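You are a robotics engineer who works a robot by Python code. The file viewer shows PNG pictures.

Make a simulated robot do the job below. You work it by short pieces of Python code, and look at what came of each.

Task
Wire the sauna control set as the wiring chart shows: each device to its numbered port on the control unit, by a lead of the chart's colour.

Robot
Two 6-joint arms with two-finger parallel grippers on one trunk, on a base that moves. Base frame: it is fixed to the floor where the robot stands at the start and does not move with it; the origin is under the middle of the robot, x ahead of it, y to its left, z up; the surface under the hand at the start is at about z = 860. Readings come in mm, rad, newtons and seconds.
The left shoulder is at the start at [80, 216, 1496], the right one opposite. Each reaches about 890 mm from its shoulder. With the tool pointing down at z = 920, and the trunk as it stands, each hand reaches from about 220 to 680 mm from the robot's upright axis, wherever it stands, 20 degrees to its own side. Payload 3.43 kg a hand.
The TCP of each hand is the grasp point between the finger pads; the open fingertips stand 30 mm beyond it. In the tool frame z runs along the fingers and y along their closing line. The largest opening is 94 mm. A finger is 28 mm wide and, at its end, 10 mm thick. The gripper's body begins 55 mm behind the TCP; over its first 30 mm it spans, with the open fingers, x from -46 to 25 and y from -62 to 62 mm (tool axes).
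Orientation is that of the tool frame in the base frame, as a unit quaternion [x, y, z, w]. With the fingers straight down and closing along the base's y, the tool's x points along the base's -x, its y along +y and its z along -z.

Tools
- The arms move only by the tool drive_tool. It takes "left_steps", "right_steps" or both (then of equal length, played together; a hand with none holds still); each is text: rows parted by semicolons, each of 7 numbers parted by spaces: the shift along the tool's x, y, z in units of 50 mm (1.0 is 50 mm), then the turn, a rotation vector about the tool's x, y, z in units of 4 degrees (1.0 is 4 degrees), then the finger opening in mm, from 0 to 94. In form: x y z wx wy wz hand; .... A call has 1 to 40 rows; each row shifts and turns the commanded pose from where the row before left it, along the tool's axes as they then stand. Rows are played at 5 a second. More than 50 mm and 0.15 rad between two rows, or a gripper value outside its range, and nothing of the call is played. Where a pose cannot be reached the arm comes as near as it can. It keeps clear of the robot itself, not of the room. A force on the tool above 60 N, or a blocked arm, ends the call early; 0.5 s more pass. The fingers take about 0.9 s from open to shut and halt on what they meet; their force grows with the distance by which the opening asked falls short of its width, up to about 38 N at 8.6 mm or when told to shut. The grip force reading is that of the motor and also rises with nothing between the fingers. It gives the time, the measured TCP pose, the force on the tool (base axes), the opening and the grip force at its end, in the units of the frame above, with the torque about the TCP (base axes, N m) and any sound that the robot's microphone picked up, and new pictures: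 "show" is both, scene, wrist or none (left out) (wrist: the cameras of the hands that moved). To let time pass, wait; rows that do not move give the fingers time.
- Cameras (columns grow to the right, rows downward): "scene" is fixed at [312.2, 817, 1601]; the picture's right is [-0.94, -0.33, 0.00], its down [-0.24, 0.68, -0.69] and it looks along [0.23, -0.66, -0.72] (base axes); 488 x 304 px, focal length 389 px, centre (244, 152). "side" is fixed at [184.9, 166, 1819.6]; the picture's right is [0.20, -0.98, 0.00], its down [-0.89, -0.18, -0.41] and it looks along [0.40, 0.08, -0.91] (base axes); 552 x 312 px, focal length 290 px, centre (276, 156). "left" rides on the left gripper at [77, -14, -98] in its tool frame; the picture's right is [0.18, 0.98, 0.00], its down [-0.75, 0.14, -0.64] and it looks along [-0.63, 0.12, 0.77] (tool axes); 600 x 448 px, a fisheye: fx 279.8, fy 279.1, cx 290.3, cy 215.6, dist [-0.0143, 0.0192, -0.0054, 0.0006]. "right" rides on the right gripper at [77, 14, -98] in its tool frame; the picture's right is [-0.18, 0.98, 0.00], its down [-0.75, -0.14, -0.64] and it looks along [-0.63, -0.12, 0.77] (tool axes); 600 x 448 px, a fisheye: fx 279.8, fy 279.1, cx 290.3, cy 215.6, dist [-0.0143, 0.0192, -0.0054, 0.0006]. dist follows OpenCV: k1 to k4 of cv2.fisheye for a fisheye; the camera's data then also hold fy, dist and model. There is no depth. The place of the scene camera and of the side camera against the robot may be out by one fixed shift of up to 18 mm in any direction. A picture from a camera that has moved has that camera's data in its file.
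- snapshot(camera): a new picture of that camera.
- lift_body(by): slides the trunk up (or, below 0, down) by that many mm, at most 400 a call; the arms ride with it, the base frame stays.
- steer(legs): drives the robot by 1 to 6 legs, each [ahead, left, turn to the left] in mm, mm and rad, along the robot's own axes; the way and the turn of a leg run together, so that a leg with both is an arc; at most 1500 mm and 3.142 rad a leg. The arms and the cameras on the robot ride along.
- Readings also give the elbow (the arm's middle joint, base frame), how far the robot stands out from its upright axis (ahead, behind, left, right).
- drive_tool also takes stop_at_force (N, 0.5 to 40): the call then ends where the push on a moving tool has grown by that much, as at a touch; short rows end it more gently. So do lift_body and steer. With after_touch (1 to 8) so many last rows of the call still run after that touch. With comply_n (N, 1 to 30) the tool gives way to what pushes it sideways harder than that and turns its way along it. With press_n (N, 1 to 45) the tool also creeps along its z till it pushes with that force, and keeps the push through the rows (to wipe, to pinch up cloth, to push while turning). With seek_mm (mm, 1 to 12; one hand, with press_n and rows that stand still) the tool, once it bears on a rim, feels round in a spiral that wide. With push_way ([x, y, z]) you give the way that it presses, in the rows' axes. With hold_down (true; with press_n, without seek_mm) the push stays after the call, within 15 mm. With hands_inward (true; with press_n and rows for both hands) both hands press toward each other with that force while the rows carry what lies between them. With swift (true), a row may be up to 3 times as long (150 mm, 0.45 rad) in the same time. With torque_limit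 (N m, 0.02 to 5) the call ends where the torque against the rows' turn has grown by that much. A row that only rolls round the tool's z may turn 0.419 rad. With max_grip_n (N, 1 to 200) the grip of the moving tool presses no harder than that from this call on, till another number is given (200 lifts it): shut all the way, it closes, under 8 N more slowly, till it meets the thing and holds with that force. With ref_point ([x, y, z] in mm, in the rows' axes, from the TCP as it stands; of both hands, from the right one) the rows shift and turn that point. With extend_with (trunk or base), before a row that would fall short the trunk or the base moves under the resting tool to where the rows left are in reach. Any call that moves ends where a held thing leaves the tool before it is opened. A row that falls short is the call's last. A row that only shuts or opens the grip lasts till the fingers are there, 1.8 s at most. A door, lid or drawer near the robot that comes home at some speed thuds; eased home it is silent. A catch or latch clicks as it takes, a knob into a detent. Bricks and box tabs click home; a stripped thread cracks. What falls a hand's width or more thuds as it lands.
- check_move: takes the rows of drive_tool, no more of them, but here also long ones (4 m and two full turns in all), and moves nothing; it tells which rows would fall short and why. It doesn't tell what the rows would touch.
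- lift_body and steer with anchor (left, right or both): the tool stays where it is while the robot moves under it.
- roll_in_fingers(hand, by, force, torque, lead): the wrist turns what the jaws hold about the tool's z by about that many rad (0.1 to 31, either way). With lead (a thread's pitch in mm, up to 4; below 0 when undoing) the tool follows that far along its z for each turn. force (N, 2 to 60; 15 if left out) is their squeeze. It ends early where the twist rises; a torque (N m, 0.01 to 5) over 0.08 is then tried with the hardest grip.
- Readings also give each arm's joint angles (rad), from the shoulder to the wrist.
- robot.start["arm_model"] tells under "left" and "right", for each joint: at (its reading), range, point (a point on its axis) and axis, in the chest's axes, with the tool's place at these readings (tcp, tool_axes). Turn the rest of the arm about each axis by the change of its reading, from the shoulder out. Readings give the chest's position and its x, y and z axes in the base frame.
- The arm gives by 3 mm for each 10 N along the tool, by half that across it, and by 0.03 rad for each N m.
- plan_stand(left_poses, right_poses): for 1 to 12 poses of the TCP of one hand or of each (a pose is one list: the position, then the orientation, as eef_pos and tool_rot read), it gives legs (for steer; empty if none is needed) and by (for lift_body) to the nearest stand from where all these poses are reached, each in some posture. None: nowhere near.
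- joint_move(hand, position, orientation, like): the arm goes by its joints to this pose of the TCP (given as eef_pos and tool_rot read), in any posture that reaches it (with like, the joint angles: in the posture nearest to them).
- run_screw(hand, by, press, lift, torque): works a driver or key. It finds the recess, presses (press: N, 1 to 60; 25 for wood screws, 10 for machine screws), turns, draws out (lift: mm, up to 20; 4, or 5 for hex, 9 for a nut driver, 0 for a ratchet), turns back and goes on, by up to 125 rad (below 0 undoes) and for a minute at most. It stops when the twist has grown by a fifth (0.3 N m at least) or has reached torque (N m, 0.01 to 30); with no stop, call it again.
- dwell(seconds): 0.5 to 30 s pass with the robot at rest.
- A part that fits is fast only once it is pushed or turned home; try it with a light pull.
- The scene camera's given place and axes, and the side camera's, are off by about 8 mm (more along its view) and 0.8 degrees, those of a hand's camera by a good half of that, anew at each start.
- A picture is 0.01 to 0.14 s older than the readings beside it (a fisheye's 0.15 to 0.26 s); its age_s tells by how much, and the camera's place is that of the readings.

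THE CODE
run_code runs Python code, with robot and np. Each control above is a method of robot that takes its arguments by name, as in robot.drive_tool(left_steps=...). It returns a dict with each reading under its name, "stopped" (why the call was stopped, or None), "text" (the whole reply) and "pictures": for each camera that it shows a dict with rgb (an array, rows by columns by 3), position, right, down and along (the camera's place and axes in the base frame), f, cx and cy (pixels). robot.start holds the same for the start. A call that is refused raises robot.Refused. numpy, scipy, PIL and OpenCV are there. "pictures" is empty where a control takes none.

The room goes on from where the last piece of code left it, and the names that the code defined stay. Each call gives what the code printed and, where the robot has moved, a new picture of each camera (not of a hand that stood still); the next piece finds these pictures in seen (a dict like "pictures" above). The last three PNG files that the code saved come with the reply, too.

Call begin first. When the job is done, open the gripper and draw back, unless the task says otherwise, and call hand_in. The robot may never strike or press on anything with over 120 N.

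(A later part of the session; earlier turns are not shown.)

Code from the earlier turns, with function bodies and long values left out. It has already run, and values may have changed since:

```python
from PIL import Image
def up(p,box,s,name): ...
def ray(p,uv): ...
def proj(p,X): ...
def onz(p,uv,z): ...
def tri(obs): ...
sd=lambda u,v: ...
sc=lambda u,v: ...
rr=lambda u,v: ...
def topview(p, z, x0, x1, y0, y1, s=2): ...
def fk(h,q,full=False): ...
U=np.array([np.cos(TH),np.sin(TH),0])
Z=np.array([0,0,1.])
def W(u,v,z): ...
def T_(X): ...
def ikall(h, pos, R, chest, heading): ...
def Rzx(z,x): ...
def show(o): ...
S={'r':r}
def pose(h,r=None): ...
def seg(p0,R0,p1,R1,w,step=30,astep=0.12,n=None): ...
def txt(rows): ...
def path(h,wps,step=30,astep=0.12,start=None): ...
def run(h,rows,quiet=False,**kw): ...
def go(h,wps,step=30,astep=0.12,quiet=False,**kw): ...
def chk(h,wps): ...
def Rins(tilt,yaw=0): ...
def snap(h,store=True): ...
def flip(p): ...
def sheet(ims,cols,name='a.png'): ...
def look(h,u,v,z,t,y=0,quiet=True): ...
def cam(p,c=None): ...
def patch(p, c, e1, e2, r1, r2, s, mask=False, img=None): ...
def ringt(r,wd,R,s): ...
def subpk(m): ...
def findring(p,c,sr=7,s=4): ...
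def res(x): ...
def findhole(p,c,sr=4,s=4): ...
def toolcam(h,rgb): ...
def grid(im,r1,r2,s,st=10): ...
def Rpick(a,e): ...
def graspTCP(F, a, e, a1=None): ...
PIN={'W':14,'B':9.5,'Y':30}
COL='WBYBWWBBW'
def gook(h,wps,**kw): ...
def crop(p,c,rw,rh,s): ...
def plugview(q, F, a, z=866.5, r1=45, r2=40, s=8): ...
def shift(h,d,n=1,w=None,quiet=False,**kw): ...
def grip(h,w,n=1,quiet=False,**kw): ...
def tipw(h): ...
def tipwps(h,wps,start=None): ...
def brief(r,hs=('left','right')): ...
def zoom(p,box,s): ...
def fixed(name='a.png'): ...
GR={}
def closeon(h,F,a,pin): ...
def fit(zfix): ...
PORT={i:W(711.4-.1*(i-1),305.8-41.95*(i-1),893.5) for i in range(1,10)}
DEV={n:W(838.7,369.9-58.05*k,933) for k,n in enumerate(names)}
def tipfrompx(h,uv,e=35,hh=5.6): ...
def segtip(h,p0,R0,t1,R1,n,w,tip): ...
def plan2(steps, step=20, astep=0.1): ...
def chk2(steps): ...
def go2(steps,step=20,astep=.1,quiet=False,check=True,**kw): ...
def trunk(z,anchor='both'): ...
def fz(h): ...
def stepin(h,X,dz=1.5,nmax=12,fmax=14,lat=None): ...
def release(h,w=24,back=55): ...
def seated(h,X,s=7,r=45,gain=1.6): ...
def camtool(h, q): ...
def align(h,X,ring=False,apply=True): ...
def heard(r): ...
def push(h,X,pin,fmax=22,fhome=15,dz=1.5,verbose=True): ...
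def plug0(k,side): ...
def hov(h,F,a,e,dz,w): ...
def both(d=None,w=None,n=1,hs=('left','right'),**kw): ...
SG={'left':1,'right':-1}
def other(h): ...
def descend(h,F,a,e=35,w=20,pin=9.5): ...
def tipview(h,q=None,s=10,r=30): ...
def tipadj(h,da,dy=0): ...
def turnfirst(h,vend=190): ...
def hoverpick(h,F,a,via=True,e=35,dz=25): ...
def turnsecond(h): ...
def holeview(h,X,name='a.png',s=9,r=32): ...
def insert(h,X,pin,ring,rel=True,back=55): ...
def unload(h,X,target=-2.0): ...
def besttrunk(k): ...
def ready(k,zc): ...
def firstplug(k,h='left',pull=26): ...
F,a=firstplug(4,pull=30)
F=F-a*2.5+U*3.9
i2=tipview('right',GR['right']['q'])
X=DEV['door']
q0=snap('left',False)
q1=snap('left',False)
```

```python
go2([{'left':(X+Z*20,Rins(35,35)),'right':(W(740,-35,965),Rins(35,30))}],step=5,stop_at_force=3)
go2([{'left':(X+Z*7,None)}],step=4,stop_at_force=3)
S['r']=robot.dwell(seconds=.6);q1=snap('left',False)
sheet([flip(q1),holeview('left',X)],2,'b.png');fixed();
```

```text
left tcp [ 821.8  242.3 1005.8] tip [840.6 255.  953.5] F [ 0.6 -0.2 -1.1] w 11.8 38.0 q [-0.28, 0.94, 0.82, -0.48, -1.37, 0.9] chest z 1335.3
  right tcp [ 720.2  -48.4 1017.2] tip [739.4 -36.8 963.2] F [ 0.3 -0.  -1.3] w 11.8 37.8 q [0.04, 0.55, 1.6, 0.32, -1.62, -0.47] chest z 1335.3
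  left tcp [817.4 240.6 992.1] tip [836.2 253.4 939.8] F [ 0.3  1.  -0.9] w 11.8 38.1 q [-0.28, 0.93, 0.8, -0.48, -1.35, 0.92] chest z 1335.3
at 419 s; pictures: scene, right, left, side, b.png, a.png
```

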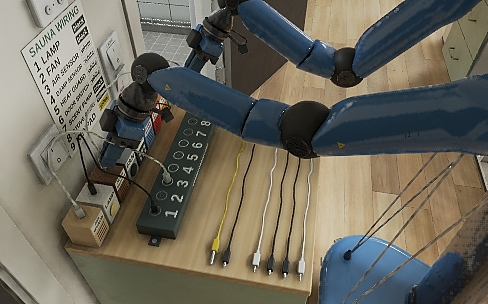

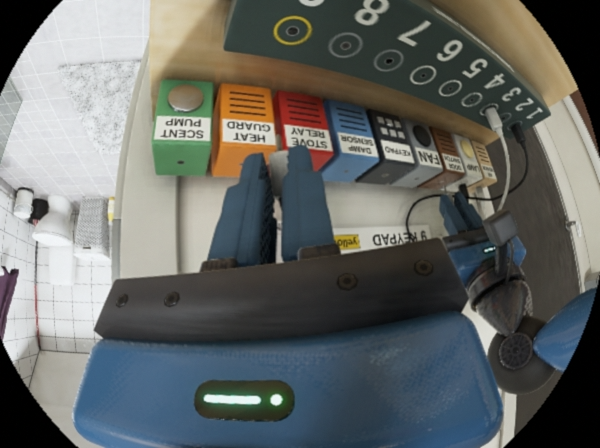

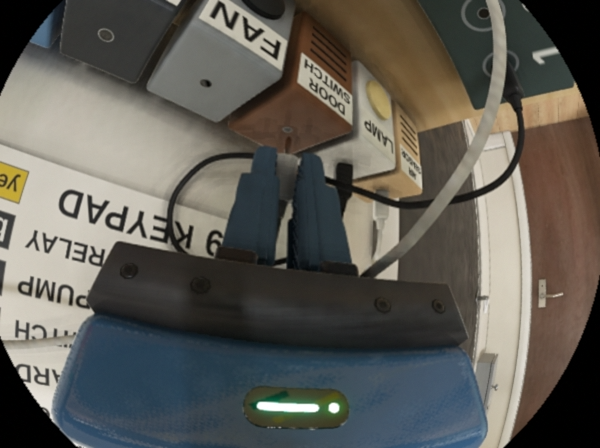

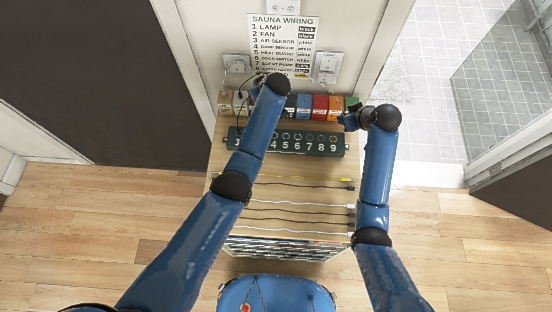

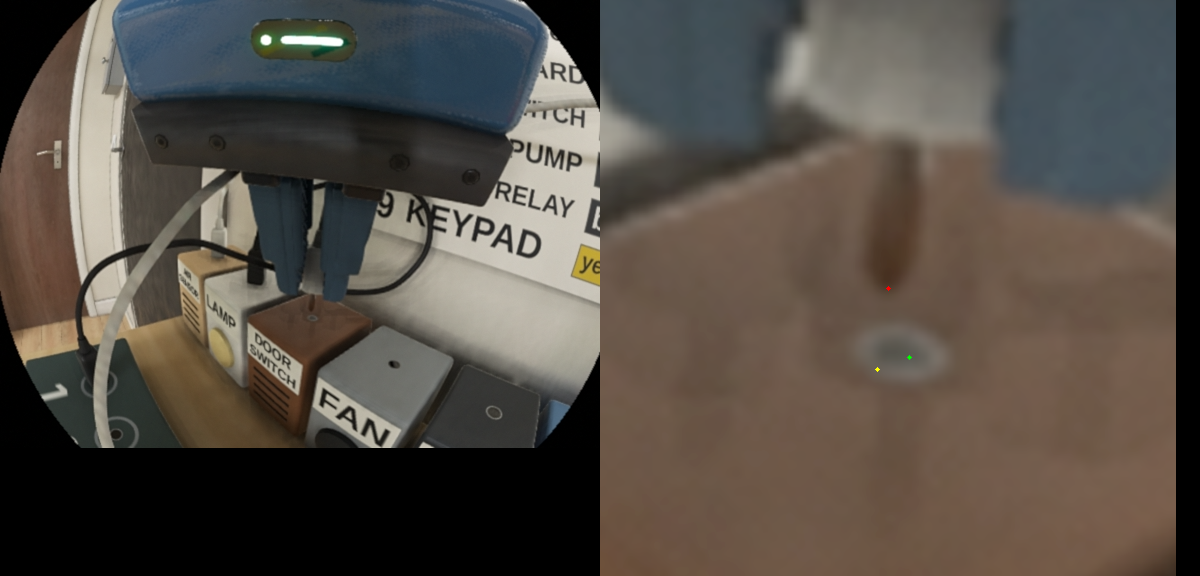

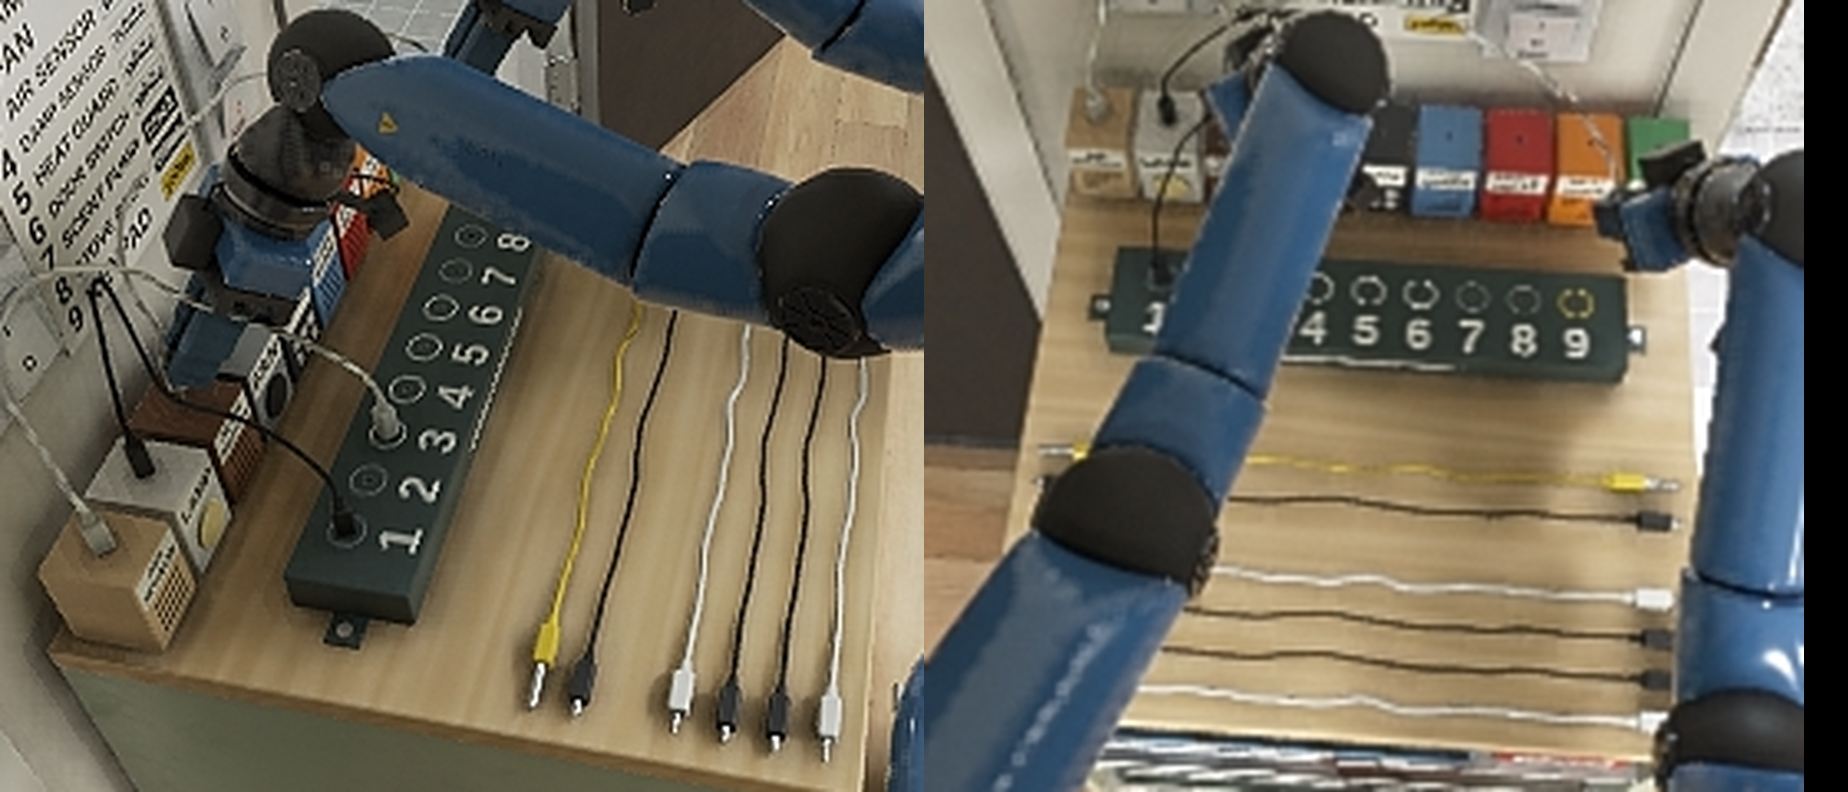

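```python
insert('left',X,14,False)
```

```text
hole seen [ 0.9 -0.1] score 0.83 corr [-1.   0.1] height 5.7
hole seen [-0.3 -0.2] score 0.88 corr [ 0.3 -0.2] height 5.7
  left tcp [819.3 239.  983.5] tip [838.2 252.2 931.4] F [2.7 0.7 0.5] w 11.8 38.0 q [-0.28, 0.93, 0.76, -0.49, -1.31, 0.94] chest z 1335.3
  >> ["stopped in row 10 (left hand): the force on the tool changed by as much as was asked; the commanded pose now lies on the row's line, as far along as the tool got"]
depth/F: 1.8/0(2,2) 2.7/2(2,0) 4.3/2(2,3) 4.1/5(2,2) 7.2/2(2,1) 7.2/3(0,0) 7.7/5(-0,1) 9.4/7(-0,1) 8.9/9(-1,-0) 9.2/10(-1,-0) 10.1/11(-1,1) ['heard: snap'] 12.2/8(-1,-0) 13.9/10(-0,0) 13.9/11(-0,1) 13.9/14(0,1) 13.9/16(-2,0)
pull F [-0.2 -1.9 -1.7] tip [  0.5  -0.2 -13.8]
F before release [-1.5 -2.   2.5]
  left tcp [ 794.9  225.1 1016.1] tip [813.8 237.8 963.8] F [ 0.7 -0.4  0.2] w 23.7 0.1 q [-0.32, 0.86, 1.0, -0.48, -1.48, 0.88] chest z 1334.9
at 455 s; pictures: scene, left, side, a.png
```

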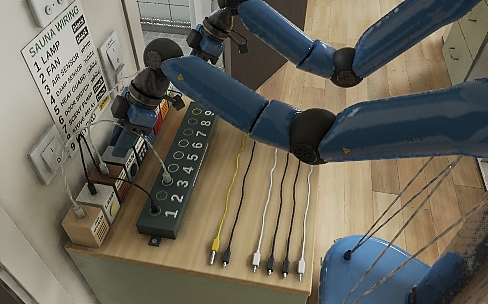

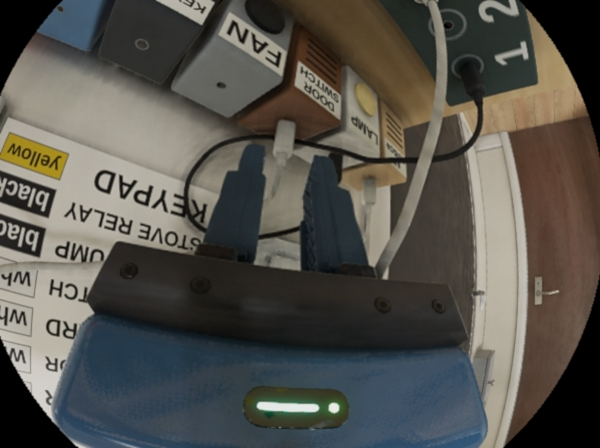

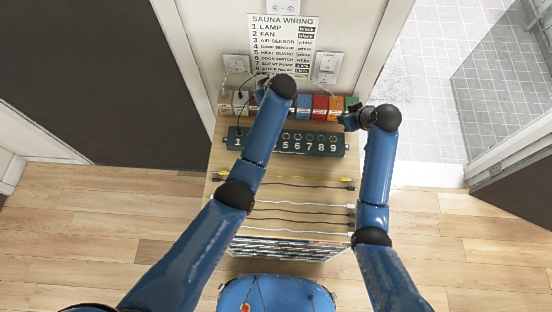

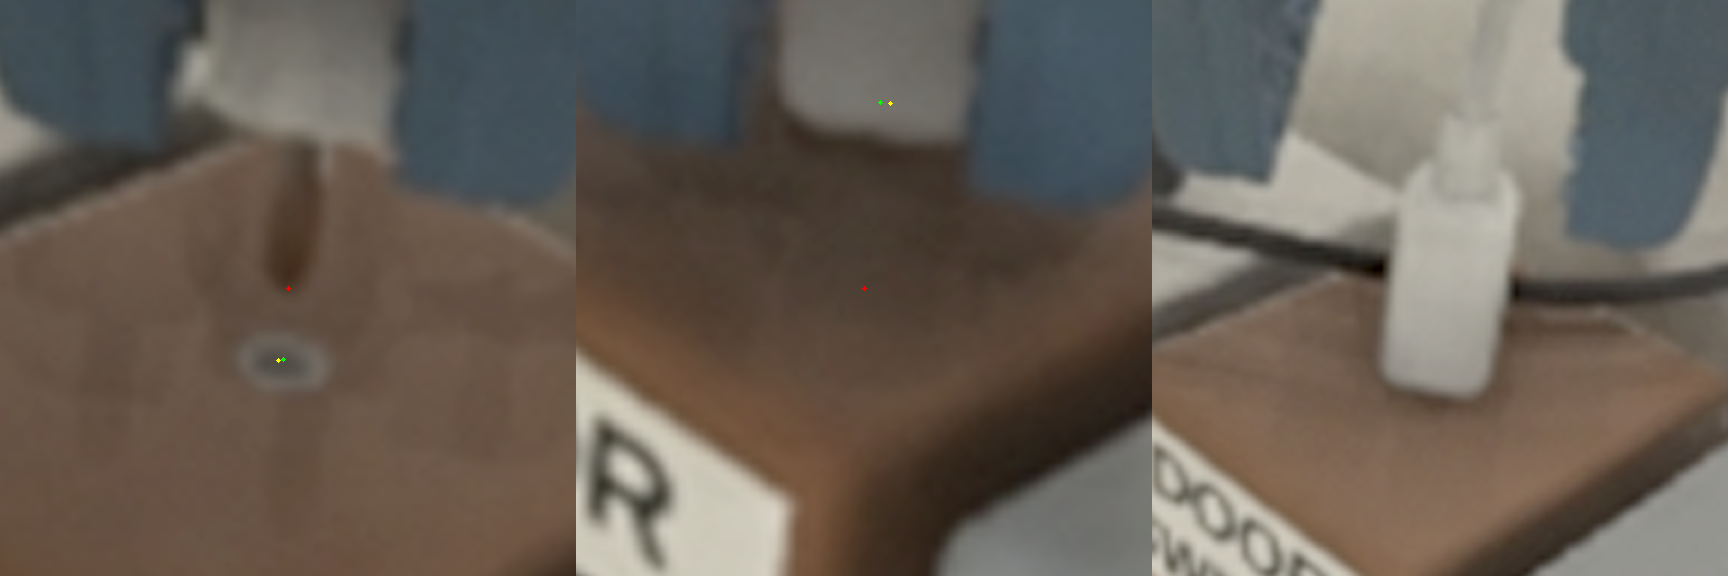

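```python
go2([{'left':(W(770,160,975),Rins(35,30)),'right':(W(745,-50,965),None)},{'left':(W(630,165,970),Rins(35,15))}],step=10,stop_at_force=4)
go2([{'left':(W(580,300,960),Rins(35,-10))},{'left':(W(580,430,960),Rins(35,-25))}],quiet=True)
X=PORT[6]
go2([{'right':(W(700,60,945),Rins(35,45))},{'right':(X+Z*25,None)}],step=10,quiet=True)
insert('right',X,14,True)
go2([{'right':(W(620,0,960),Rins(35,30),34)}],quiet=True);fixed('b.png');
```

```text
left tcp [ 606.6  159.3 1019.5]  F [ 0.9 -0.3 -0.1] w 23.7 0.1 q [-0.52, 0.38, 1.89, -0.43, -1.78, 0.59] chest z 1334.9
  right tcp [ 724.2  -62.2 1018.6] tip [743.5 -50.7 964.6] F [ 0.6 -0.4 -0.4] w 11.8 37.9 q [0.07, 0.56, 1.59, 0.33, -1.62, -0.5] chest z 1334.9
hole seen [0.6 0.9] score 0.82 corr [ 0.6 -0.5] height 5.6
hole seen [ 1.4 -0.2] score 0.82 corr [0.1 0.5] height 6.0
  right tcp [694.   79.9 945.6] tip [709.9  95.9 891.7] F [-0.8 -0.3  0.3] w 11.8 38.0 q [-0.16, 0.47, 1.49, 0.34, -1.45, -0.58] chest z 1334.9
  >> ["stopped in row 10 (right hand): the force on the tool changed by as much as was asked; the commanded pose now lies on the row's line, as far along as the tool got"]
depth/F: 1.5/-2(-0,-2) 2.2/1(-0,-1) 3.6/3(0,-0) 4.1/4(0,-1) 5.5/3(0,-1) 6.9/5(-0,-1) 7.1/6(-0,-1) 7.6/6(-1,-0) 8.5/10(0,-1) 8.8/10(-1,-0) 9.5/13(-1,-1) ['heard: snap'] 13.5/9(-1,-1) 13.8/10(-1,-1) 13.8/12(-1,-2) 13.8/15(-0,-0)
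pull F [ 0.7 -1.  -2. ] tip [  0.2  -0.1 -13.8]
F before release [-2.8 -0.3  4. ]
  right tcp [672.   56.8 978.8] tip [688.3  73.1 925.1] F [ 0.2 -0.2  0.2] w 23.9 0.1 q [-0.12, 0.42, 1.67, 0.36, -1.58, -0.56] chest z 1335.9
at 507 s; pictures: scene, right, left, side, a.png, b.png
```

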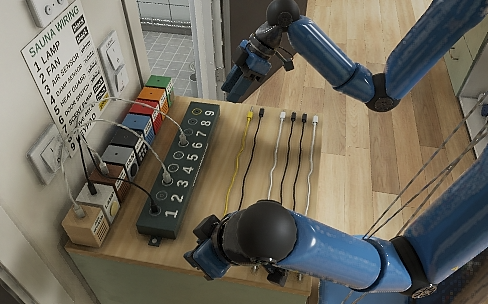

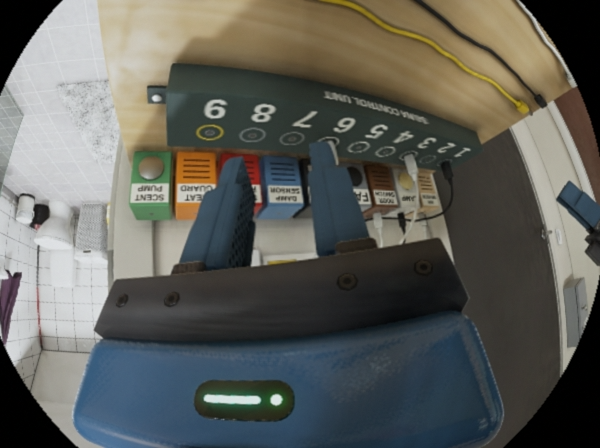

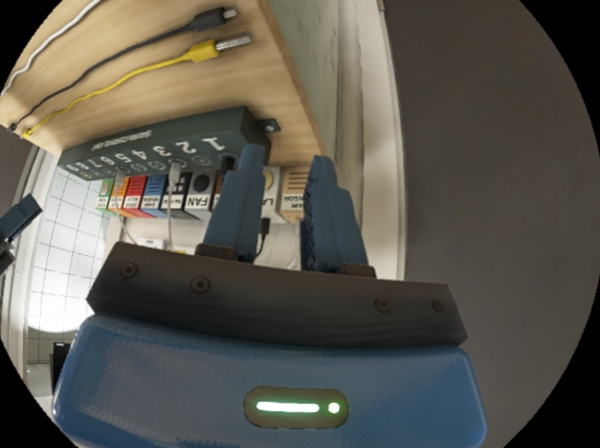

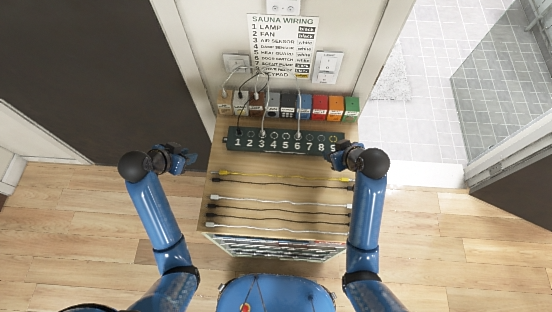

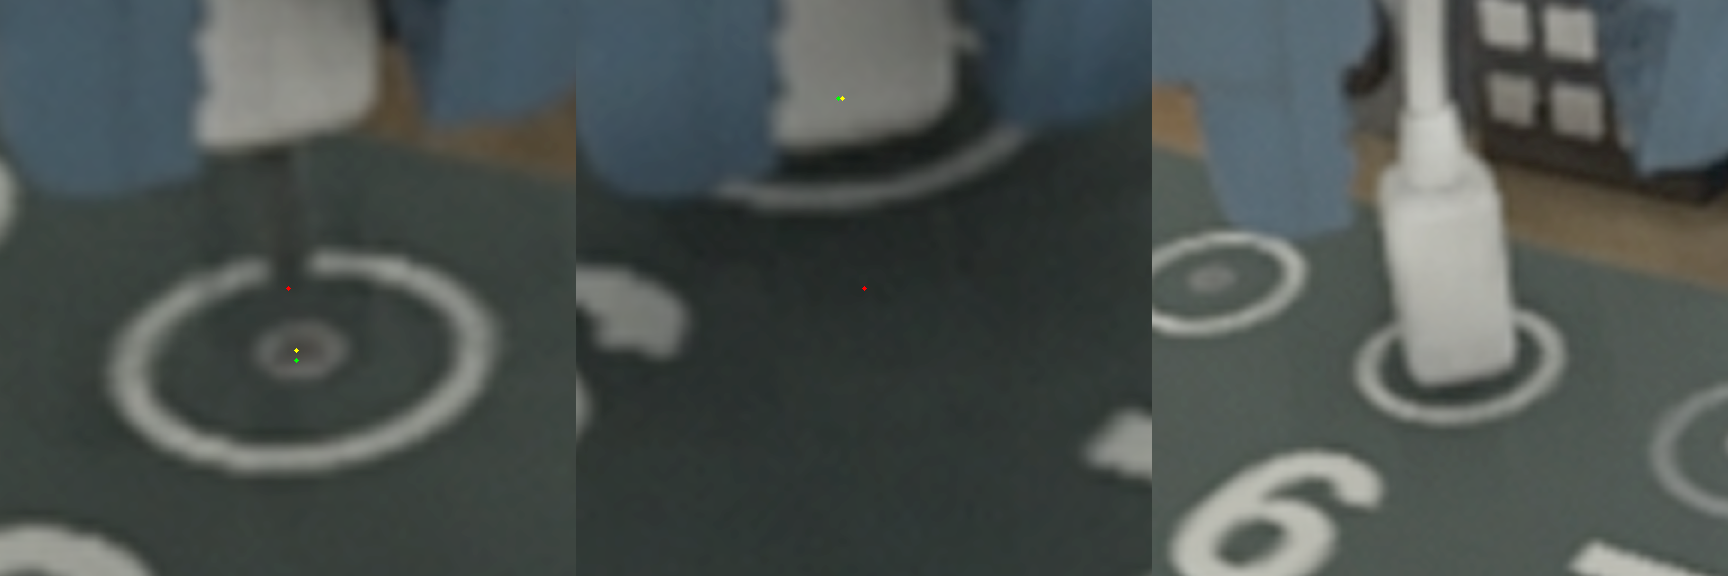

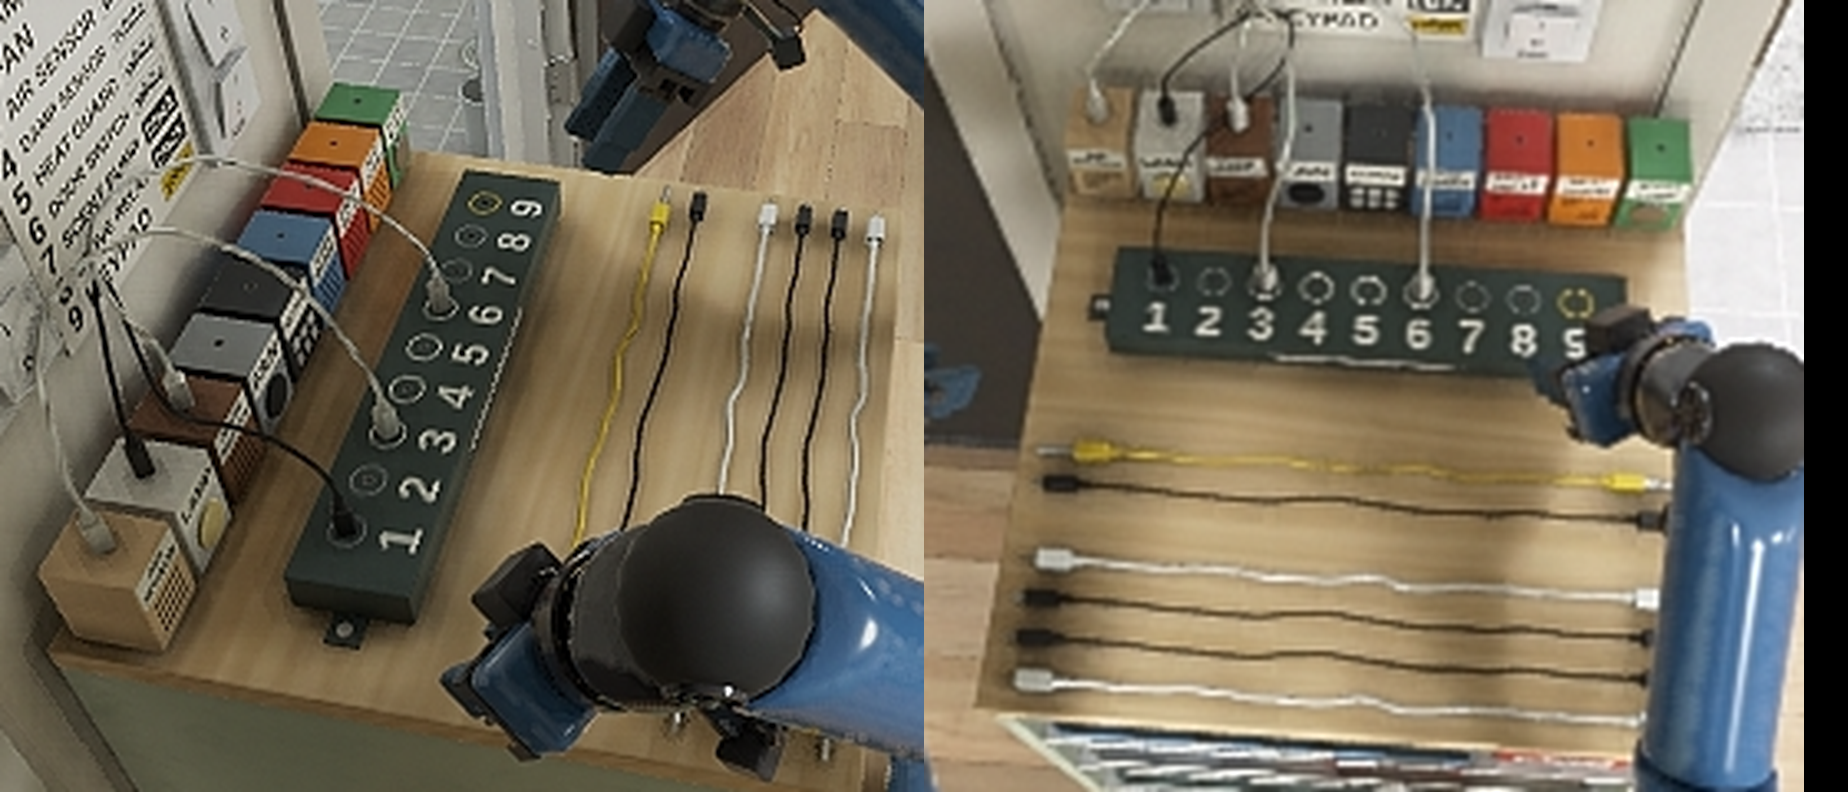

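```python
ready(3,1460)
F,a=firstplug(3,pull=22)
```

```text
left tcp [538.5 417.3 992.3]  F [-0.6 -0.3 -0.9] w 33.7 0.1 q [0.36, -0.03, 1.92, 0.42, -1.45, -0.76] chest z 1459.5
  right tcp [ 539.9 -142.1  992.7]  F [-1.2  0.9 -0.8] w 33.9 0.1 q [0.32, -0.04, 1.93, 0.41, -1.44, -0.73] chest z 1459.5
  left tcp [540.2 346.5 914.5]  F [-0.4 -0.8  0. ] w 33.7 0.0 q [-0.38, 0.33, 1.05, -0.88, -1.76, -1.18] chest z 1459.4
corner z 861.1 True
width 11.8 TIP [ 8.5 -0.4 51.7]
  left tcp [512.4 344.8 966.5] tip [528.2 328.3 919.3] F [ 0.6 -0.4 -0.5] w 11.8 38.1 q [0.25, -0.08, 1.9, 0.52, -1.48, -1.0] chest z 1459.4
  right tcp [538.6 -46.4 912.4]  F [ 0.1 -0.4  0.6] w 33.9 0.1 q [-0.45, 0.39, 0.96, -0.86, -1.79, -1.12] chest z 1459.4
at 534 s; pictures: scene, right, left, side, a.png
```

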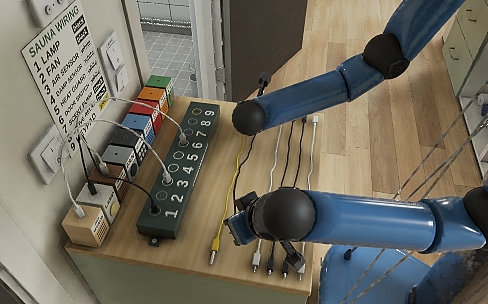

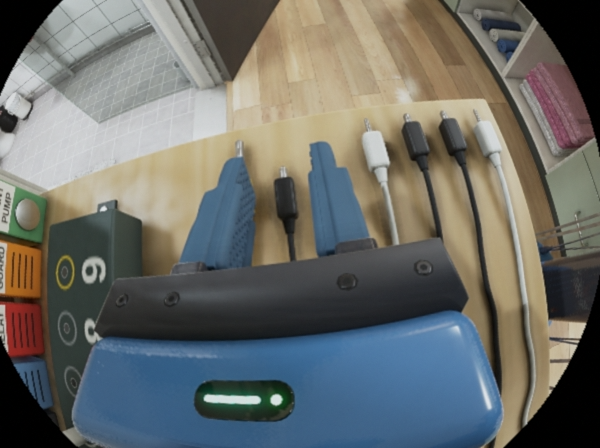

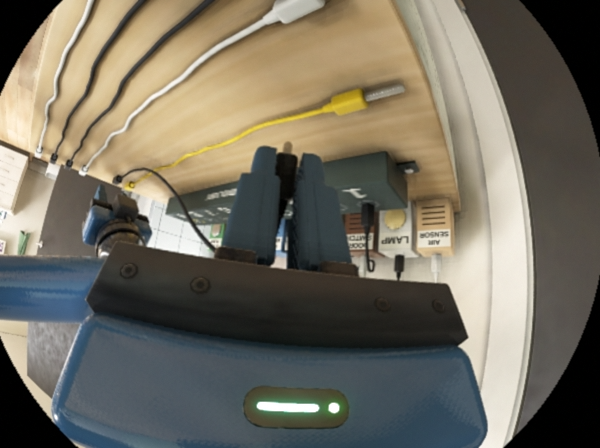

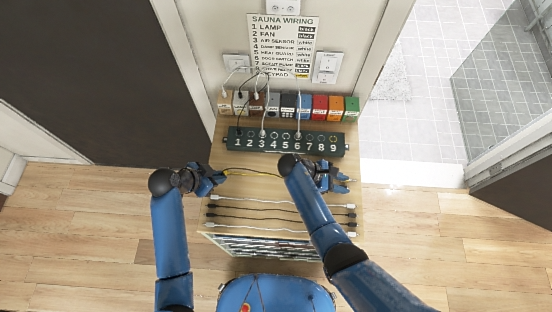

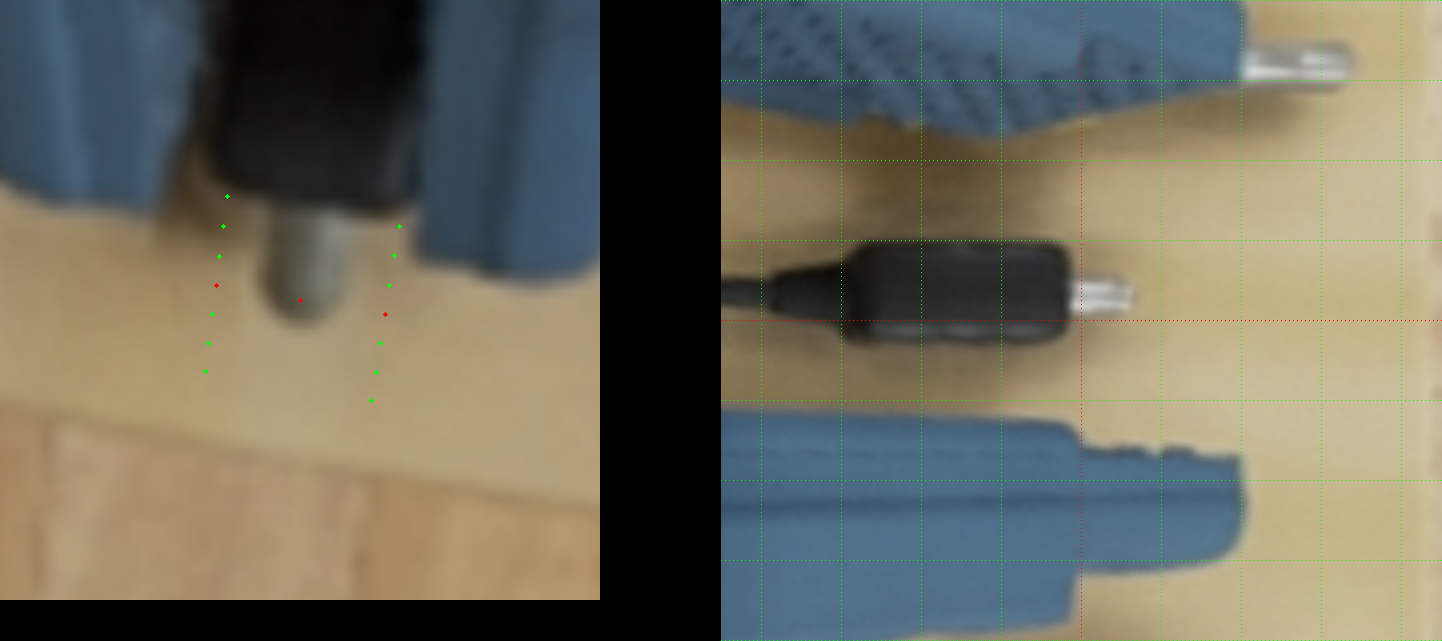

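```python
tipadj('left',1.7,-.1)
F=F-a*3+U*3.2
descend('right',F,a,pin=9.5);i2=tipview('right',GR['right']['q'])
turnsecond('right')
go2([{'left':(W(580,410,975),Rins(35,-25)),'right':(W(600,120,965),Rins(35,20))}],quiet=True)
trunk(1325)
X=DEV['fan']
print(chk2([{'left':(W(620,400,1000),None),'right':(W(730,150,965),Rins(35,22))},{'right':(X+Z*20,None)},{'right':(X-Z*18,None)}]))
go2([{'left':(W(620,400,1000),None),'right':(W(730,150,965),Rins(35,22))}],step=8,stop_at_force=4)
q0=snap('right',False)
go2([{'left':(W(640,390,1000),None),'right':(X+Z*20,None)}],step=6,stop_at_force=4)
S['r']=robot.dwell(seconds=.6);q1=snap('right',False)
sheet([i2,flip(q0),flip(q1)],3,'b.png');fixed();
```

```text
corner z 860.1 True
width 11.6 TIP [ 8.6  0.2 51.8]
  left tcp [ 559.4  421.2 1024.3] tip [579.5 410.8 975.4] F [ 0.1  0.3 -0.2] w 11.8 38.3 q [0.35, 0.23, 2.17, 0.45, -1.91, -0.53] chest z 1326.5
  right tcp [ 580.   114.  1014.6] tip [601.2 122.  967.2] F [ 0.2  0.5 -0.3] w 11.6 37.8 q [-0.42, 0.27, 2.07, -0.04, -1.73, 0.05] chest z 1326.5
every row is in reach
  left tcp [ 598.7  409.  1049.3] tip [ 618.9  398.6 1000.4] F [ 0.1  0.1 -1. ] w 11.8 38.0 q [0.29, 0.35, 2.09, 0.42, -1.93, -0.47] chest z 1326.5
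  right tcp [ 707.8  140.3 1009.9] tip [728.9 148.7 962.6] F [-0.2  0.3  0.8] w 11.6 38.5 q [-0.36, 0.57, 1.56, 0.01, -1.51, -0.03] chest z 1326.5
  left tcp [ 622.2  402.7 1047.1] tip [642.4 392.3 998.2] F [ 0.2  0.2 -0.7] w 11.8 37.6 q [0.26, 0.39, 2.01, 0.4, -1.89, -0.47] chest z 1326.5
  right tcp [ 817.   185.9 1002. ] tip [838.1 194.4 954.7] F [0.  0.2 0.1] w 11.6 38.1 q [-0.37, 0.95, 0.81, 0.01, -1.14, -0.02] chest z 1326.5
at 563 s; pictures: scene, right, left, side, b.png, a.png
```

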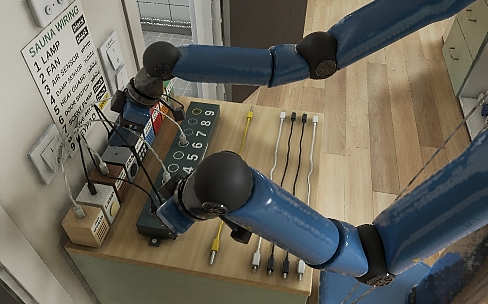

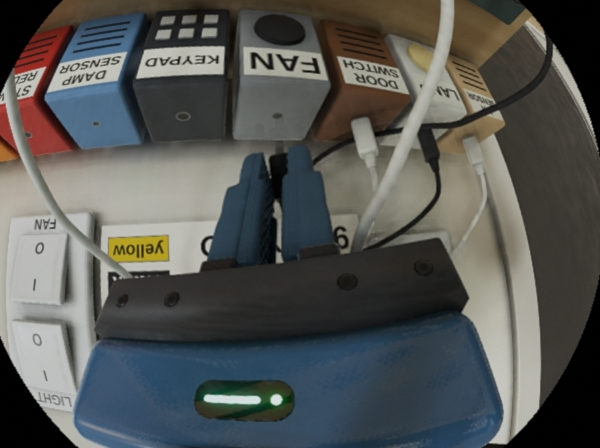

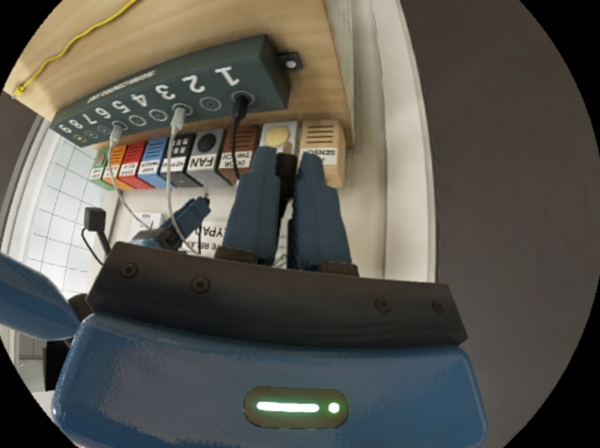

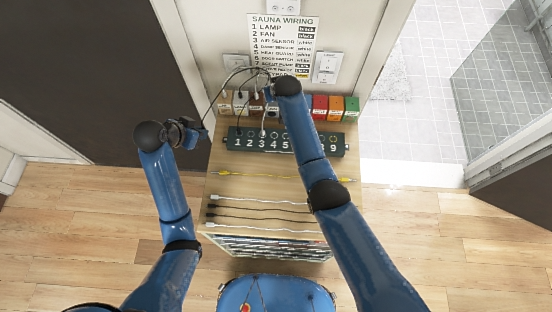

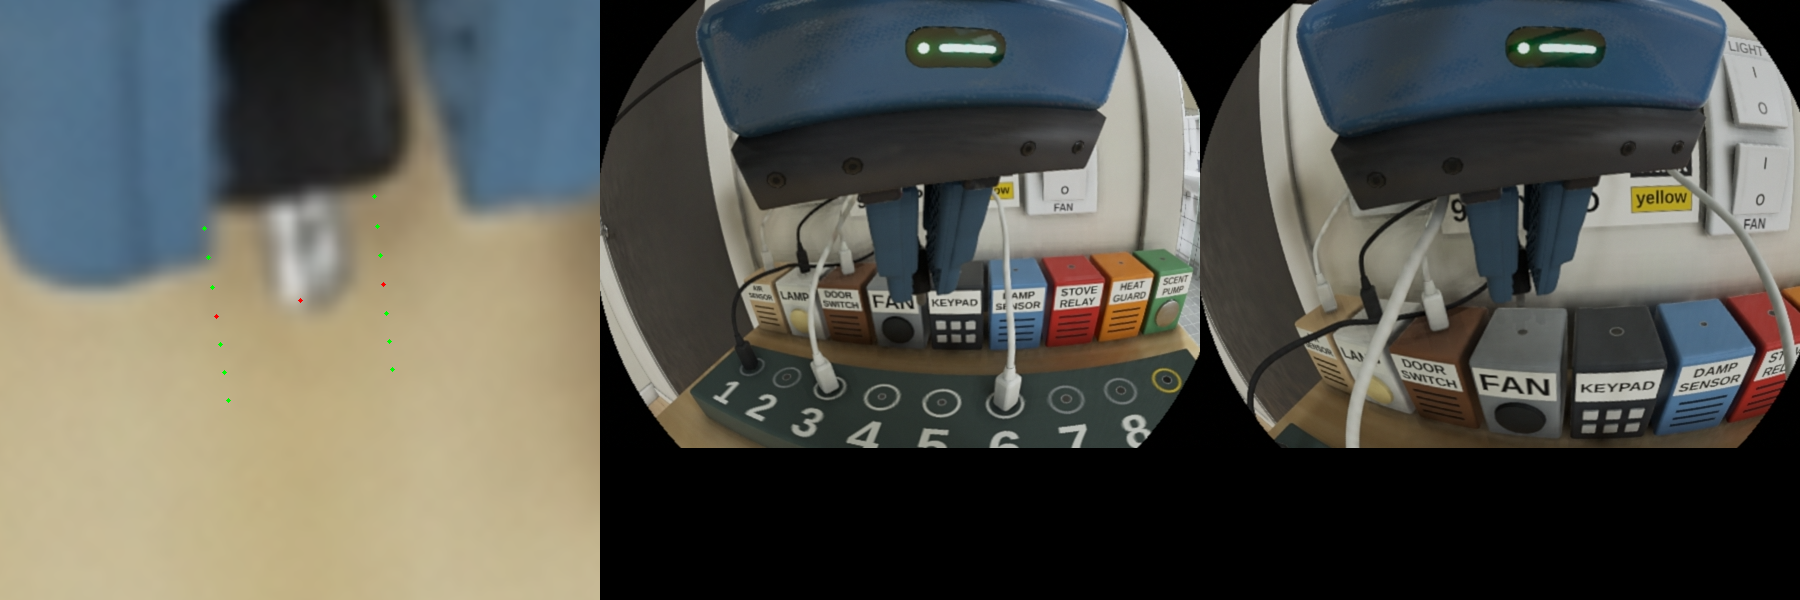

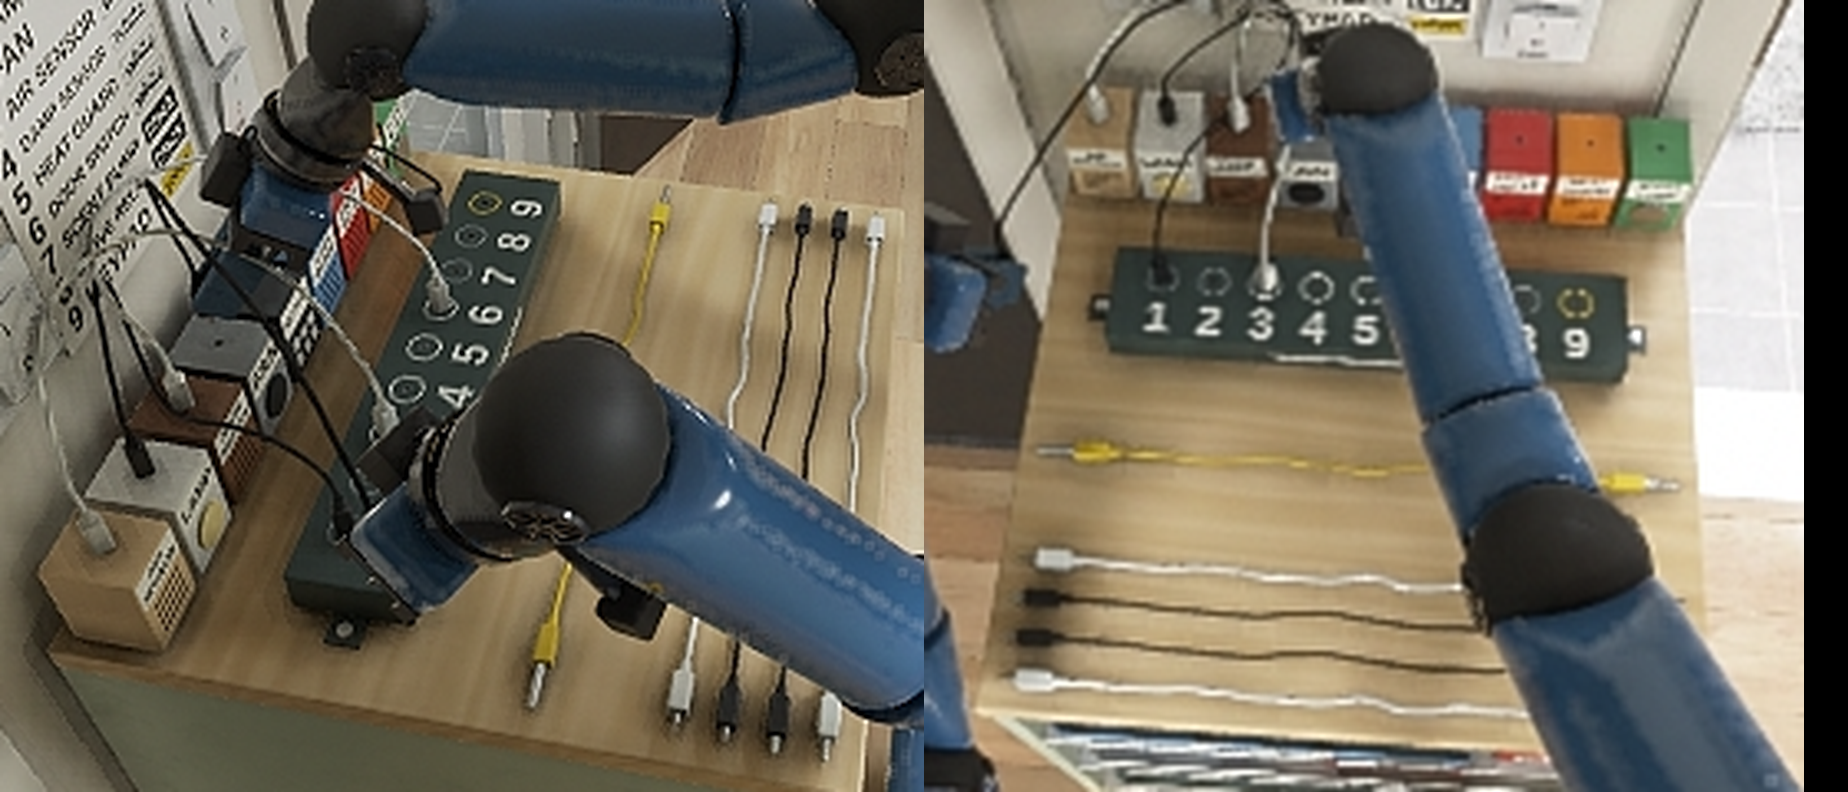

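```python
tipadj('right',1.0,-.4)
insert('right',X,9.5,False)
Image.open('a.png').save('b.png')
go2([{'right':(W(730,150,968),Rins(35,22))},{'right':(W(620,110,965),Rins(35,22))}],step=10,stop_at_force=4,quiet=True)
go2([{'right':(W(580,-60,960),Rins(35,25),34)}],quiet=True)
X=PORT[2]
go2([{'left':(W(660,275,960),Rins(35,0))},{'left':(W(700,264,930),Rins(35,0))},{'left':(X+Z*22,None)}],step=8,stop_at_force=4)
S['r']=robot.dwell(seconds=.6);fixed();
```

```text
hole seen [-1.9  0.9] score 0.95 corr [-2.5 -1. ] height 3.2
hole seen [-2.1 -0.6] score 0.95 corr [0.3 0.6] height 3.6
  right tcp [816.5 187.3 979.7] tip [838.3 195.4 931.6] F [ 1.2  0.2 -0.3] w 11.6 38.2 q [-0.37, 0.93, 0.77, 0.0, -1.08, -0.02] chest z 1326.5
  >> ["stopped in row 10 (right hand): the force on the tool changed by as much as was asked; the commanded pose now lies on the row's line, as far along as the tool got"]
depth/F: 1.4/-1(2,0) 1.4/3(1,0) 3.4/4(-0,-0) 3.6/5(-0,0) 4.2/6(-1,-1) 4.7/8(-1,-2) 5.5/9(1,-1) 4.6/9(-2,-0) 4.8/12(-0,-2) ['heard: snap'] 9.9/8(1,-1) 9.3/10(1,-1) 9.3/12(-3,-1) 9.4/14(-0,-2) 9.4/15(-0,-0) 9.4/17(-3,0)
pull F [-1.1  0.3 -3.4] tip [-1.2 -0.  -9.9]
F before release [-0.9 -1.   2.4]
  right tcp [ 787.1  175.  1016.4] tip [808.3 183.1 968.1] F [ 0.3 -0.6  0.2] w 23.7 0.1 q [-0.37, 0.83, 1.1, 0.01, -1.31, -0.02] chest z 1326.1
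  left tcp [688.2 264.  965. ] tip [711.1 263.6 916.2] F [0.  0.1 0.1] w 11.8 37.6 q [-0.18, 0.38, 1.72, -0.1, -1.49, 0.15] chest z 1326.1
at 619 s; pictures: scene, right, left, side, b.png, a.png
```

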